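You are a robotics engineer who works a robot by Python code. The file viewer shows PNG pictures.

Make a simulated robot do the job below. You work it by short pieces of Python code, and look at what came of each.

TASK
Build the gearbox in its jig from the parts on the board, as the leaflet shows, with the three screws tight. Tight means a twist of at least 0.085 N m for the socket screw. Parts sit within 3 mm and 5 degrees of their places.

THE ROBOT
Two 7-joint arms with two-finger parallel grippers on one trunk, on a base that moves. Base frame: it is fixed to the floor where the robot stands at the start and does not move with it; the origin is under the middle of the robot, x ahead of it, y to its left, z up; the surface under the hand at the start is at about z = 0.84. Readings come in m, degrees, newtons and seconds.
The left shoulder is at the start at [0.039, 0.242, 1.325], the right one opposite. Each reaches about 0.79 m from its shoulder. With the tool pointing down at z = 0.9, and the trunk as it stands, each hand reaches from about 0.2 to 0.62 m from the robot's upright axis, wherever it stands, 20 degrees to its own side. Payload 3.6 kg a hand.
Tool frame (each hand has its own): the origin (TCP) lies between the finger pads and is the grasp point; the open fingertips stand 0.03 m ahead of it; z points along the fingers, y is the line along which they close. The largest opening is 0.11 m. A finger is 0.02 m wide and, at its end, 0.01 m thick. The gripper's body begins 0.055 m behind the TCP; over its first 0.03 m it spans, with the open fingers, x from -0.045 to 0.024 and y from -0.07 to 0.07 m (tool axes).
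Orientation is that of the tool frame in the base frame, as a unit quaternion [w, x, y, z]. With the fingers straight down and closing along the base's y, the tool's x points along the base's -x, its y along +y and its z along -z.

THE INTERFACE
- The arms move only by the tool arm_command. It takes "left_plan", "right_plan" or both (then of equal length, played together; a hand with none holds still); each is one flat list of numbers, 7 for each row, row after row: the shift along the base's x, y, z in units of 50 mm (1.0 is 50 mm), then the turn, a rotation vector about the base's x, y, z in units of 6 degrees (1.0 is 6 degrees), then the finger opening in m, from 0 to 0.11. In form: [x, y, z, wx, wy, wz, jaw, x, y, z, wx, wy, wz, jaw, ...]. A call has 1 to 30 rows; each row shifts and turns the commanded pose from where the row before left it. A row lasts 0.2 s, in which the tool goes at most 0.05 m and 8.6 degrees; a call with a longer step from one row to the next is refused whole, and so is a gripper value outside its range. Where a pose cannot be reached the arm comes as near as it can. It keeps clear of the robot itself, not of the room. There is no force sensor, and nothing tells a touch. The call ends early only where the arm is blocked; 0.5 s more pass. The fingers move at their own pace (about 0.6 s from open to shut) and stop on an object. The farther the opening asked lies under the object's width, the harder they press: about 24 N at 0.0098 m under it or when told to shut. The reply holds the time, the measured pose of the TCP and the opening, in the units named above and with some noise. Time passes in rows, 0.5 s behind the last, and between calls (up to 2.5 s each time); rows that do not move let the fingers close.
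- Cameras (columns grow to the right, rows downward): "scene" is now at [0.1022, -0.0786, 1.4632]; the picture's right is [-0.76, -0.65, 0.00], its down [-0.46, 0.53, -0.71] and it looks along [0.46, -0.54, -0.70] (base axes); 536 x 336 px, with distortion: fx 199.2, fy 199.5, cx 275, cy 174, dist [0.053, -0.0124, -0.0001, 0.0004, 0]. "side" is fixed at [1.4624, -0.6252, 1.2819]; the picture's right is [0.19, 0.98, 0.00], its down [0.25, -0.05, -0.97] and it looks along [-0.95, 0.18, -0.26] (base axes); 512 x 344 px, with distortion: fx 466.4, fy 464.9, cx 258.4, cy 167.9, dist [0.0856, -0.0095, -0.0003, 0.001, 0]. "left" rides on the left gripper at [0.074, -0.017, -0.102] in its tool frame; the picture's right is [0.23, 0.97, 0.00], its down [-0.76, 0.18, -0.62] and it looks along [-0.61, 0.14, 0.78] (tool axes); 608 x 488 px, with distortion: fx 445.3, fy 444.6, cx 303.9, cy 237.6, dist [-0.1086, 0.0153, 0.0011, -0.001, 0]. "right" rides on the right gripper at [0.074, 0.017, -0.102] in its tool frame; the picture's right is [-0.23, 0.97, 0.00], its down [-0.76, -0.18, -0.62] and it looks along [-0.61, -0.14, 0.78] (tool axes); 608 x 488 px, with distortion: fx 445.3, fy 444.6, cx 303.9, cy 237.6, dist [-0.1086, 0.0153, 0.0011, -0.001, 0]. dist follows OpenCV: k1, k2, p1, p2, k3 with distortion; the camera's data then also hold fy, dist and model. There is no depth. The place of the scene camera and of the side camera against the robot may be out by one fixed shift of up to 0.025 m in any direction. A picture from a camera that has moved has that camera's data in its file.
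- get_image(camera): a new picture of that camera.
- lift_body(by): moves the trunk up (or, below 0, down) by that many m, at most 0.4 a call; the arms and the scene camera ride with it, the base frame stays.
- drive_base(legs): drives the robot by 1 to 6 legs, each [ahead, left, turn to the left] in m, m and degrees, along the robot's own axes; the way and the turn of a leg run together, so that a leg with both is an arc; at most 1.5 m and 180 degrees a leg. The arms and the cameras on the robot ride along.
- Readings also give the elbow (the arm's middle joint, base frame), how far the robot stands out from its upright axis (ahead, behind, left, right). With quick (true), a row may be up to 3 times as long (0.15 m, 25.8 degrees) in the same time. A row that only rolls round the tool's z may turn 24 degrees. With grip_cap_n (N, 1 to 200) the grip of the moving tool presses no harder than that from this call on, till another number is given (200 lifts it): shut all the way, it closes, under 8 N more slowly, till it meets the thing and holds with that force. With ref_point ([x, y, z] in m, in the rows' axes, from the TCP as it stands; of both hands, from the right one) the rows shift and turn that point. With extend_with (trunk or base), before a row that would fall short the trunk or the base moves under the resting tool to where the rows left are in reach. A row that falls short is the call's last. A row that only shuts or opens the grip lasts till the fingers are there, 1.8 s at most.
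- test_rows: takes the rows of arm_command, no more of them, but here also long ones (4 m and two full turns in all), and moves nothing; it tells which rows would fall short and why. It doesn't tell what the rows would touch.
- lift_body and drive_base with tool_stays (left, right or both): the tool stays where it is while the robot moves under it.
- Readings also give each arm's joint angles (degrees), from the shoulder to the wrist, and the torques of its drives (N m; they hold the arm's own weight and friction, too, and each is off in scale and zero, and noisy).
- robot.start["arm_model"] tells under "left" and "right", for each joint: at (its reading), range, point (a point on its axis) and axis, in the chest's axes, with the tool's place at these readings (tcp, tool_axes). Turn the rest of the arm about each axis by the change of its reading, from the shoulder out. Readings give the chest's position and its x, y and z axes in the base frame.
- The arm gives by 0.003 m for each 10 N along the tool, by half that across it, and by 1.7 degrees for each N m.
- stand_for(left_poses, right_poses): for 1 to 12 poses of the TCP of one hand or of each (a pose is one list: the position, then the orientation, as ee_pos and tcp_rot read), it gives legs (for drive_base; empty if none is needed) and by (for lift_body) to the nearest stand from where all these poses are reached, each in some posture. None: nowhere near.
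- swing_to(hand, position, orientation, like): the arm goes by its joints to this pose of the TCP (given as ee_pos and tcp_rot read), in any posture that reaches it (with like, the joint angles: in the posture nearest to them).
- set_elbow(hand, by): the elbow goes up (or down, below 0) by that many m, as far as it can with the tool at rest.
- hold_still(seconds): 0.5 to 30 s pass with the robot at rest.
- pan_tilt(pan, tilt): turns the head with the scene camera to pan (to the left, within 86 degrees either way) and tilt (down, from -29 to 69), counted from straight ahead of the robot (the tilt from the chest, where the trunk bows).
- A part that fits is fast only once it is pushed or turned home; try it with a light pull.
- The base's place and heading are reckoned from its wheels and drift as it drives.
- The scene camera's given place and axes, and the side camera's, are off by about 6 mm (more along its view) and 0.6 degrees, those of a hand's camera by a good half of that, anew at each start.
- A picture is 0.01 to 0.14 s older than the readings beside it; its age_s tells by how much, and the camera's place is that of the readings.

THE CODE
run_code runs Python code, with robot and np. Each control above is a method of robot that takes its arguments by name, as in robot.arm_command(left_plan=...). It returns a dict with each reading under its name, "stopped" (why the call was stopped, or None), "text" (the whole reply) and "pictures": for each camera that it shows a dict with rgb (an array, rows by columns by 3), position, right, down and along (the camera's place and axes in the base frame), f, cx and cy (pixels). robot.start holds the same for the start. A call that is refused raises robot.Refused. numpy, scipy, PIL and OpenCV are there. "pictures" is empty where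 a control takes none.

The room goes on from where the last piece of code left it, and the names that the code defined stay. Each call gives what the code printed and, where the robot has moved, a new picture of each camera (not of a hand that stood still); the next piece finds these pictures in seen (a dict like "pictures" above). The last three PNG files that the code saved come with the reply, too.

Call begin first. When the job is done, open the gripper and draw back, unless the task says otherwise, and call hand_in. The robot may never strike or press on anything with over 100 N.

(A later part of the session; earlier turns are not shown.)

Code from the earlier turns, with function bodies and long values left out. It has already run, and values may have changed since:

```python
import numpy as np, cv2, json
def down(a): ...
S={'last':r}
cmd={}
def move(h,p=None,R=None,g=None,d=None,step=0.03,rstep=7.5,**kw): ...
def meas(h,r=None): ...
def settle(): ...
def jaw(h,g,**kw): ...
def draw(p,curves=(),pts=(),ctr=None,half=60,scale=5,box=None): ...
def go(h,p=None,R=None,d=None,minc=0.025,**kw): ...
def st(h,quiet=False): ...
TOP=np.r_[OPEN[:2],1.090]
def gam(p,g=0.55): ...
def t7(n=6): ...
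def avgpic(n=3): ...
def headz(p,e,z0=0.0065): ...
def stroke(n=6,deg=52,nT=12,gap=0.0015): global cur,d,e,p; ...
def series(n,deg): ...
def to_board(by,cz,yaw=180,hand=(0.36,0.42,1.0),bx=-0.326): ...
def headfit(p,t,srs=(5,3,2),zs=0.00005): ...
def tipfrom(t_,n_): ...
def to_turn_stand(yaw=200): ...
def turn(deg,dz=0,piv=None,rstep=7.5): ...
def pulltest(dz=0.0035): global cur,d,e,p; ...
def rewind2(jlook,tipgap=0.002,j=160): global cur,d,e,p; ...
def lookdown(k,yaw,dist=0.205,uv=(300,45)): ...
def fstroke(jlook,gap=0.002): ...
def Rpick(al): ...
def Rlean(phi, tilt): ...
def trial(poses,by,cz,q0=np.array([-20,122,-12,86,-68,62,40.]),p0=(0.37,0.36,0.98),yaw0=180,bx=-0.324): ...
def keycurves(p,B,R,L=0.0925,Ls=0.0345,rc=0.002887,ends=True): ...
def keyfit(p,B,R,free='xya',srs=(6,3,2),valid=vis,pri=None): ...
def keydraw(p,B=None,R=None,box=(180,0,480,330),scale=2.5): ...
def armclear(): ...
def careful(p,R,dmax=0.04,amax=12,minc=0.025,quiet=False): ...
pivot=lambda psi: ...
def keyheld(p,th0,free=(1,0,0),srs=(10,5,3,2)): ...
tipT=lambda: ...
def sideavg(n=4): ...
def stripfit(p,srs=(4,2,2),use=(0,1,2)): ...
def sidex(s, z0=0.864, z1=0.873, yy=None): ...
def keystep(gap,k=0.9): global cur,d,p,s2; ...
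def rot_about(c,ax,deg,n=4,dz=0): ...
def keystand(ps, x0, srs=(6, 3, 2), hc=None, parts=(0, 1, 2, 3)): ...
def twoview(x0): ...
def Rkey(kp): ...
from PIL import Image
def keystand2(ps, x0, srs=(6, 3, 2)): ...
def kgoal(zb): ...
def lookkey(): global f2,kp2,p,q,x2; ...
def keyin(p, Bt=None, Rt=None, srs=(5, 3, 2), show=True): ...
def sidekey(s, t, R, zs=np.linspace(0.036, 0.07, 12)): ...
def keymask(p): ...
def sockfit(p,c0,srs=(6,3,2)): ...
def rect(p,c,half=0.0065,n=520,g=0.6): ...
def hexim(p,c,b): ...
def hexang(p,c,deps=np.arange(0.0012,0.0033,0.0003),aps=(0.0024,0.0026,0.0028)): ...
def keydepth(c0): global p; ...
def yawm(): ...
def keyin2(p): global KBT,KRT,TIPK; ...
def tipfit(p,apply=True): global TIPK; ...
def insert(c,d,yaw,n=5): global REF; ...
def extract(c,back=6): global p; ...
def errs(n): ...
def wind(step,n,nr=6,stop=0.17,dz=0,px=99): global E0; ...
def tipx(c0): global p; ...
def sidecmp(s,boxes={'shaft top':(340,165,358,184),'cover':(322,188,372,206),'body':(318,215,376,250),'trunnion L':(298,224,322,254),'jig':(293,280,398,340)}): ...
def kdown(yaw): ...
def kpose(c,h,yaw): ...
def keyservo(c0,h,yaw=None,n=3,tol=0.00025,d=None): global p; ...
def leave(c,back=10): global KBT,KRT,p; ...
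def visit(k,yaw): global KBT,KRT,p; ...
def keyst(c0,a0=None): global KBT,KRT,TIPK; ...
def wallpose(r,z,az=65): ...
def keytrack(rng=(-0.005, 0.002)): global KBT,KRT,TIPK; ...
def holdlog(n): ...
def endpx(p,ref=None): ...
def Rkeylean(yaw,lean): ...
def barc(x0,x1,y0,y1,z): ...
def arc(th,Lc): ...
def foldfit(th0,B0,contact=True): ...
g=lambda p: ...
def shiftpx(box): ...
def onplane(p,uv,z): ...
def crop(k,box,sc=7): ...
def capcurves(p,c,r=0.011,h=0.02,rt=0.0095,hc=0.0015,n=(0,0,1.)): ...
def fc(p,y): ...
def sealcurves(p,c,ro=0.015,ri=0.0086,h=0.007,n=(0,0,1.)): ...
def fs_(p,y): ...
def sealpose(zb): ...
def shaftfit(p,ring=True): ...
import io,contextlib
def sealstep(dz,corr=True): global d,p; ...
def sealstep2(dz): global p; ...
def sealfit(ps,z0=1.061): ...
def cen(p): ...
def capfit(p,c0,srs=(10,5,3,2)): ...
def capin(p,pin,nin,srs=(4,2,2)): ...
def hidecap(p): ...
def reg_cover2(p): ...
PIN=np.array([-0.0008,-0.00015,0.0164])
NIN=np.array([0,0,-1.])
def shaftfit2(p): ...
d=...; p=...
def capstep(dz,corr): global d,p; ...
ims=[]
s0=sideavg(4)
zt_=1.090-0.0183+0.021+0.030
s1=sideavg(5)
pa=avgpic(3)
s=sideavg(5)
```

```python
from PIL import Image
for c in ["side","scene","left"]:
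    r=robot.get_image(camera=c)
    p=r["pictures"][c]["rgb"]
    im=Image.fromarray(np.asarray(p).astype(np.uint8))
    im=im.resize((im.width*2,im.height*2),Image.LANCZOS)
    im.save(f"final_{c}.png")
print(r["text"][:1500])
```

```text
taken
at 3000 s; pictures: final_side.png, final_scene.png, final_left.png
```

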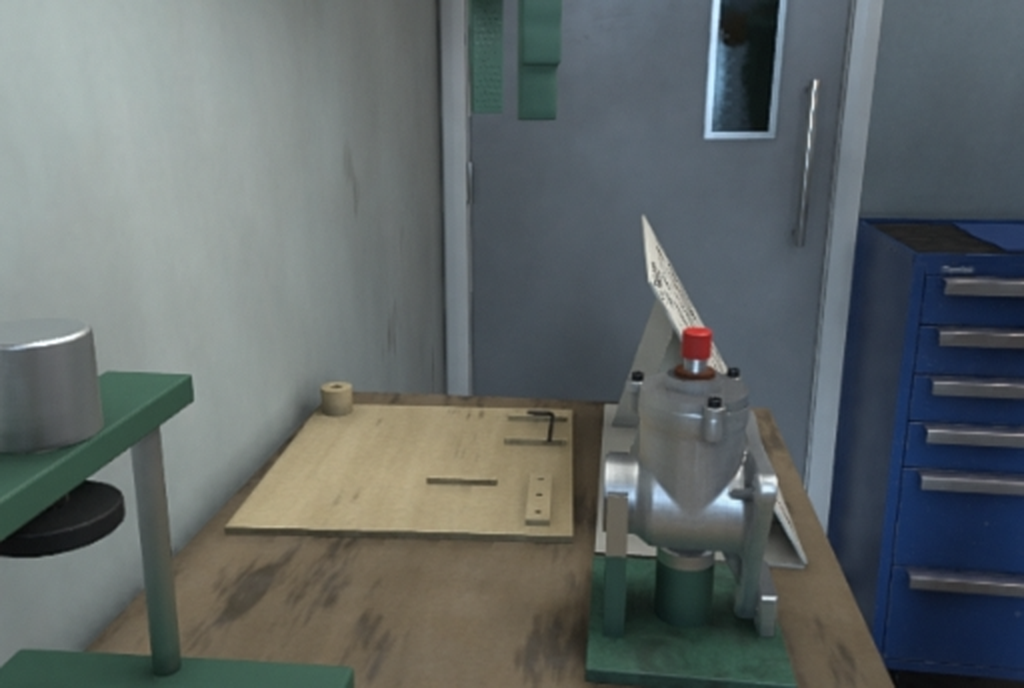

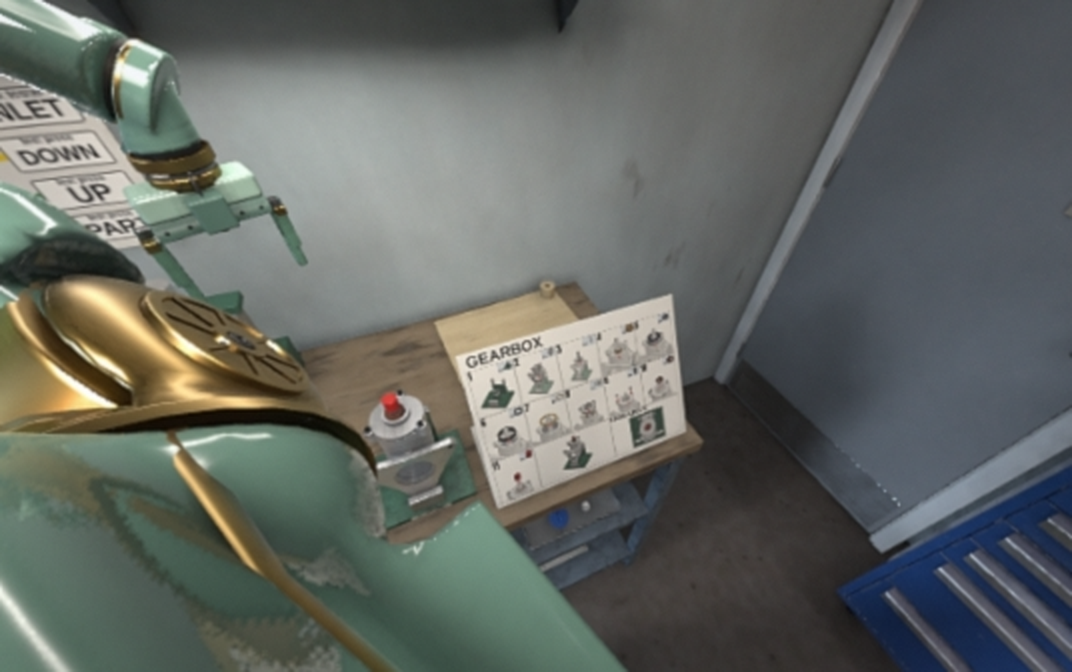

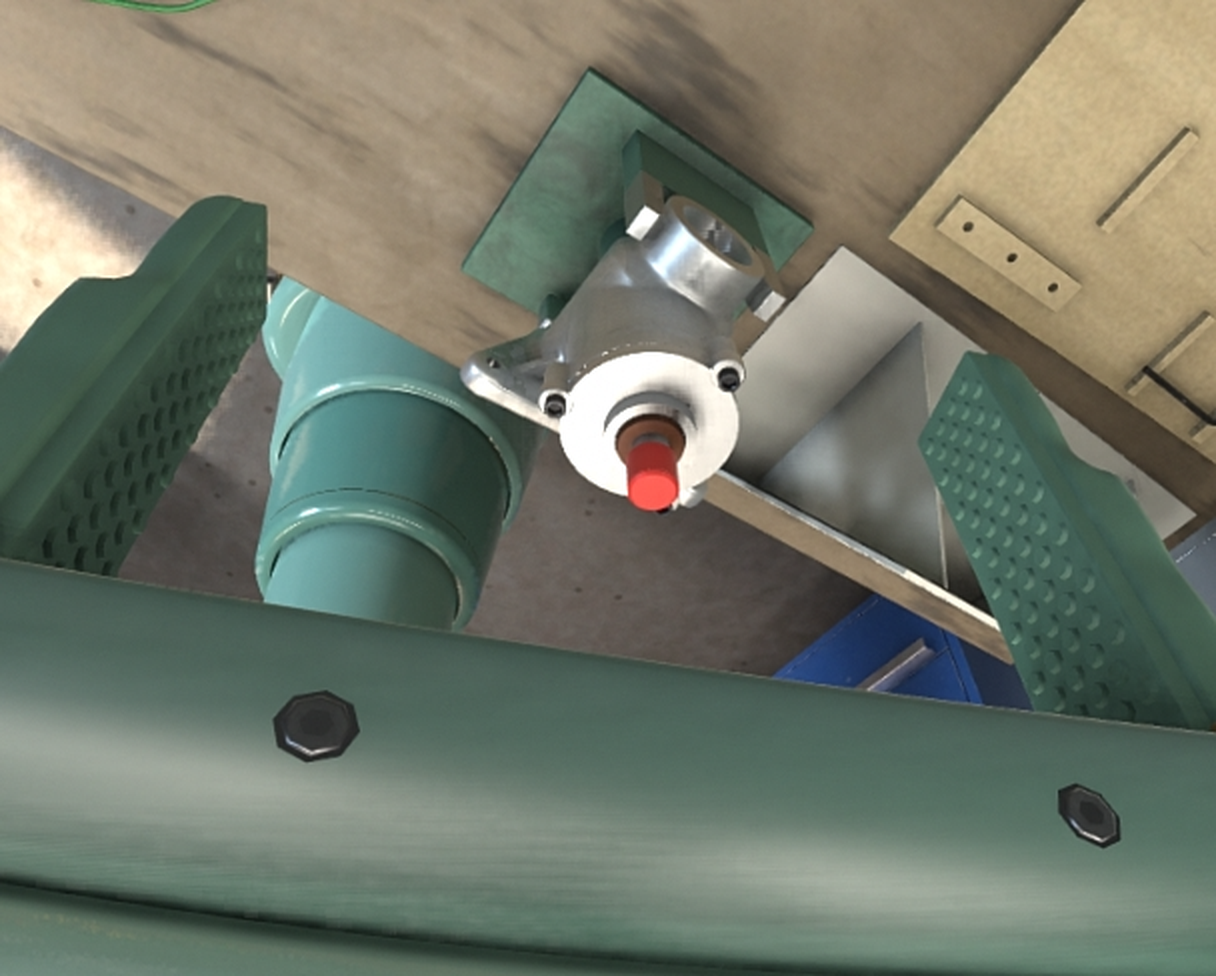

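Request:
hand_in()

```text
Handed in.
```

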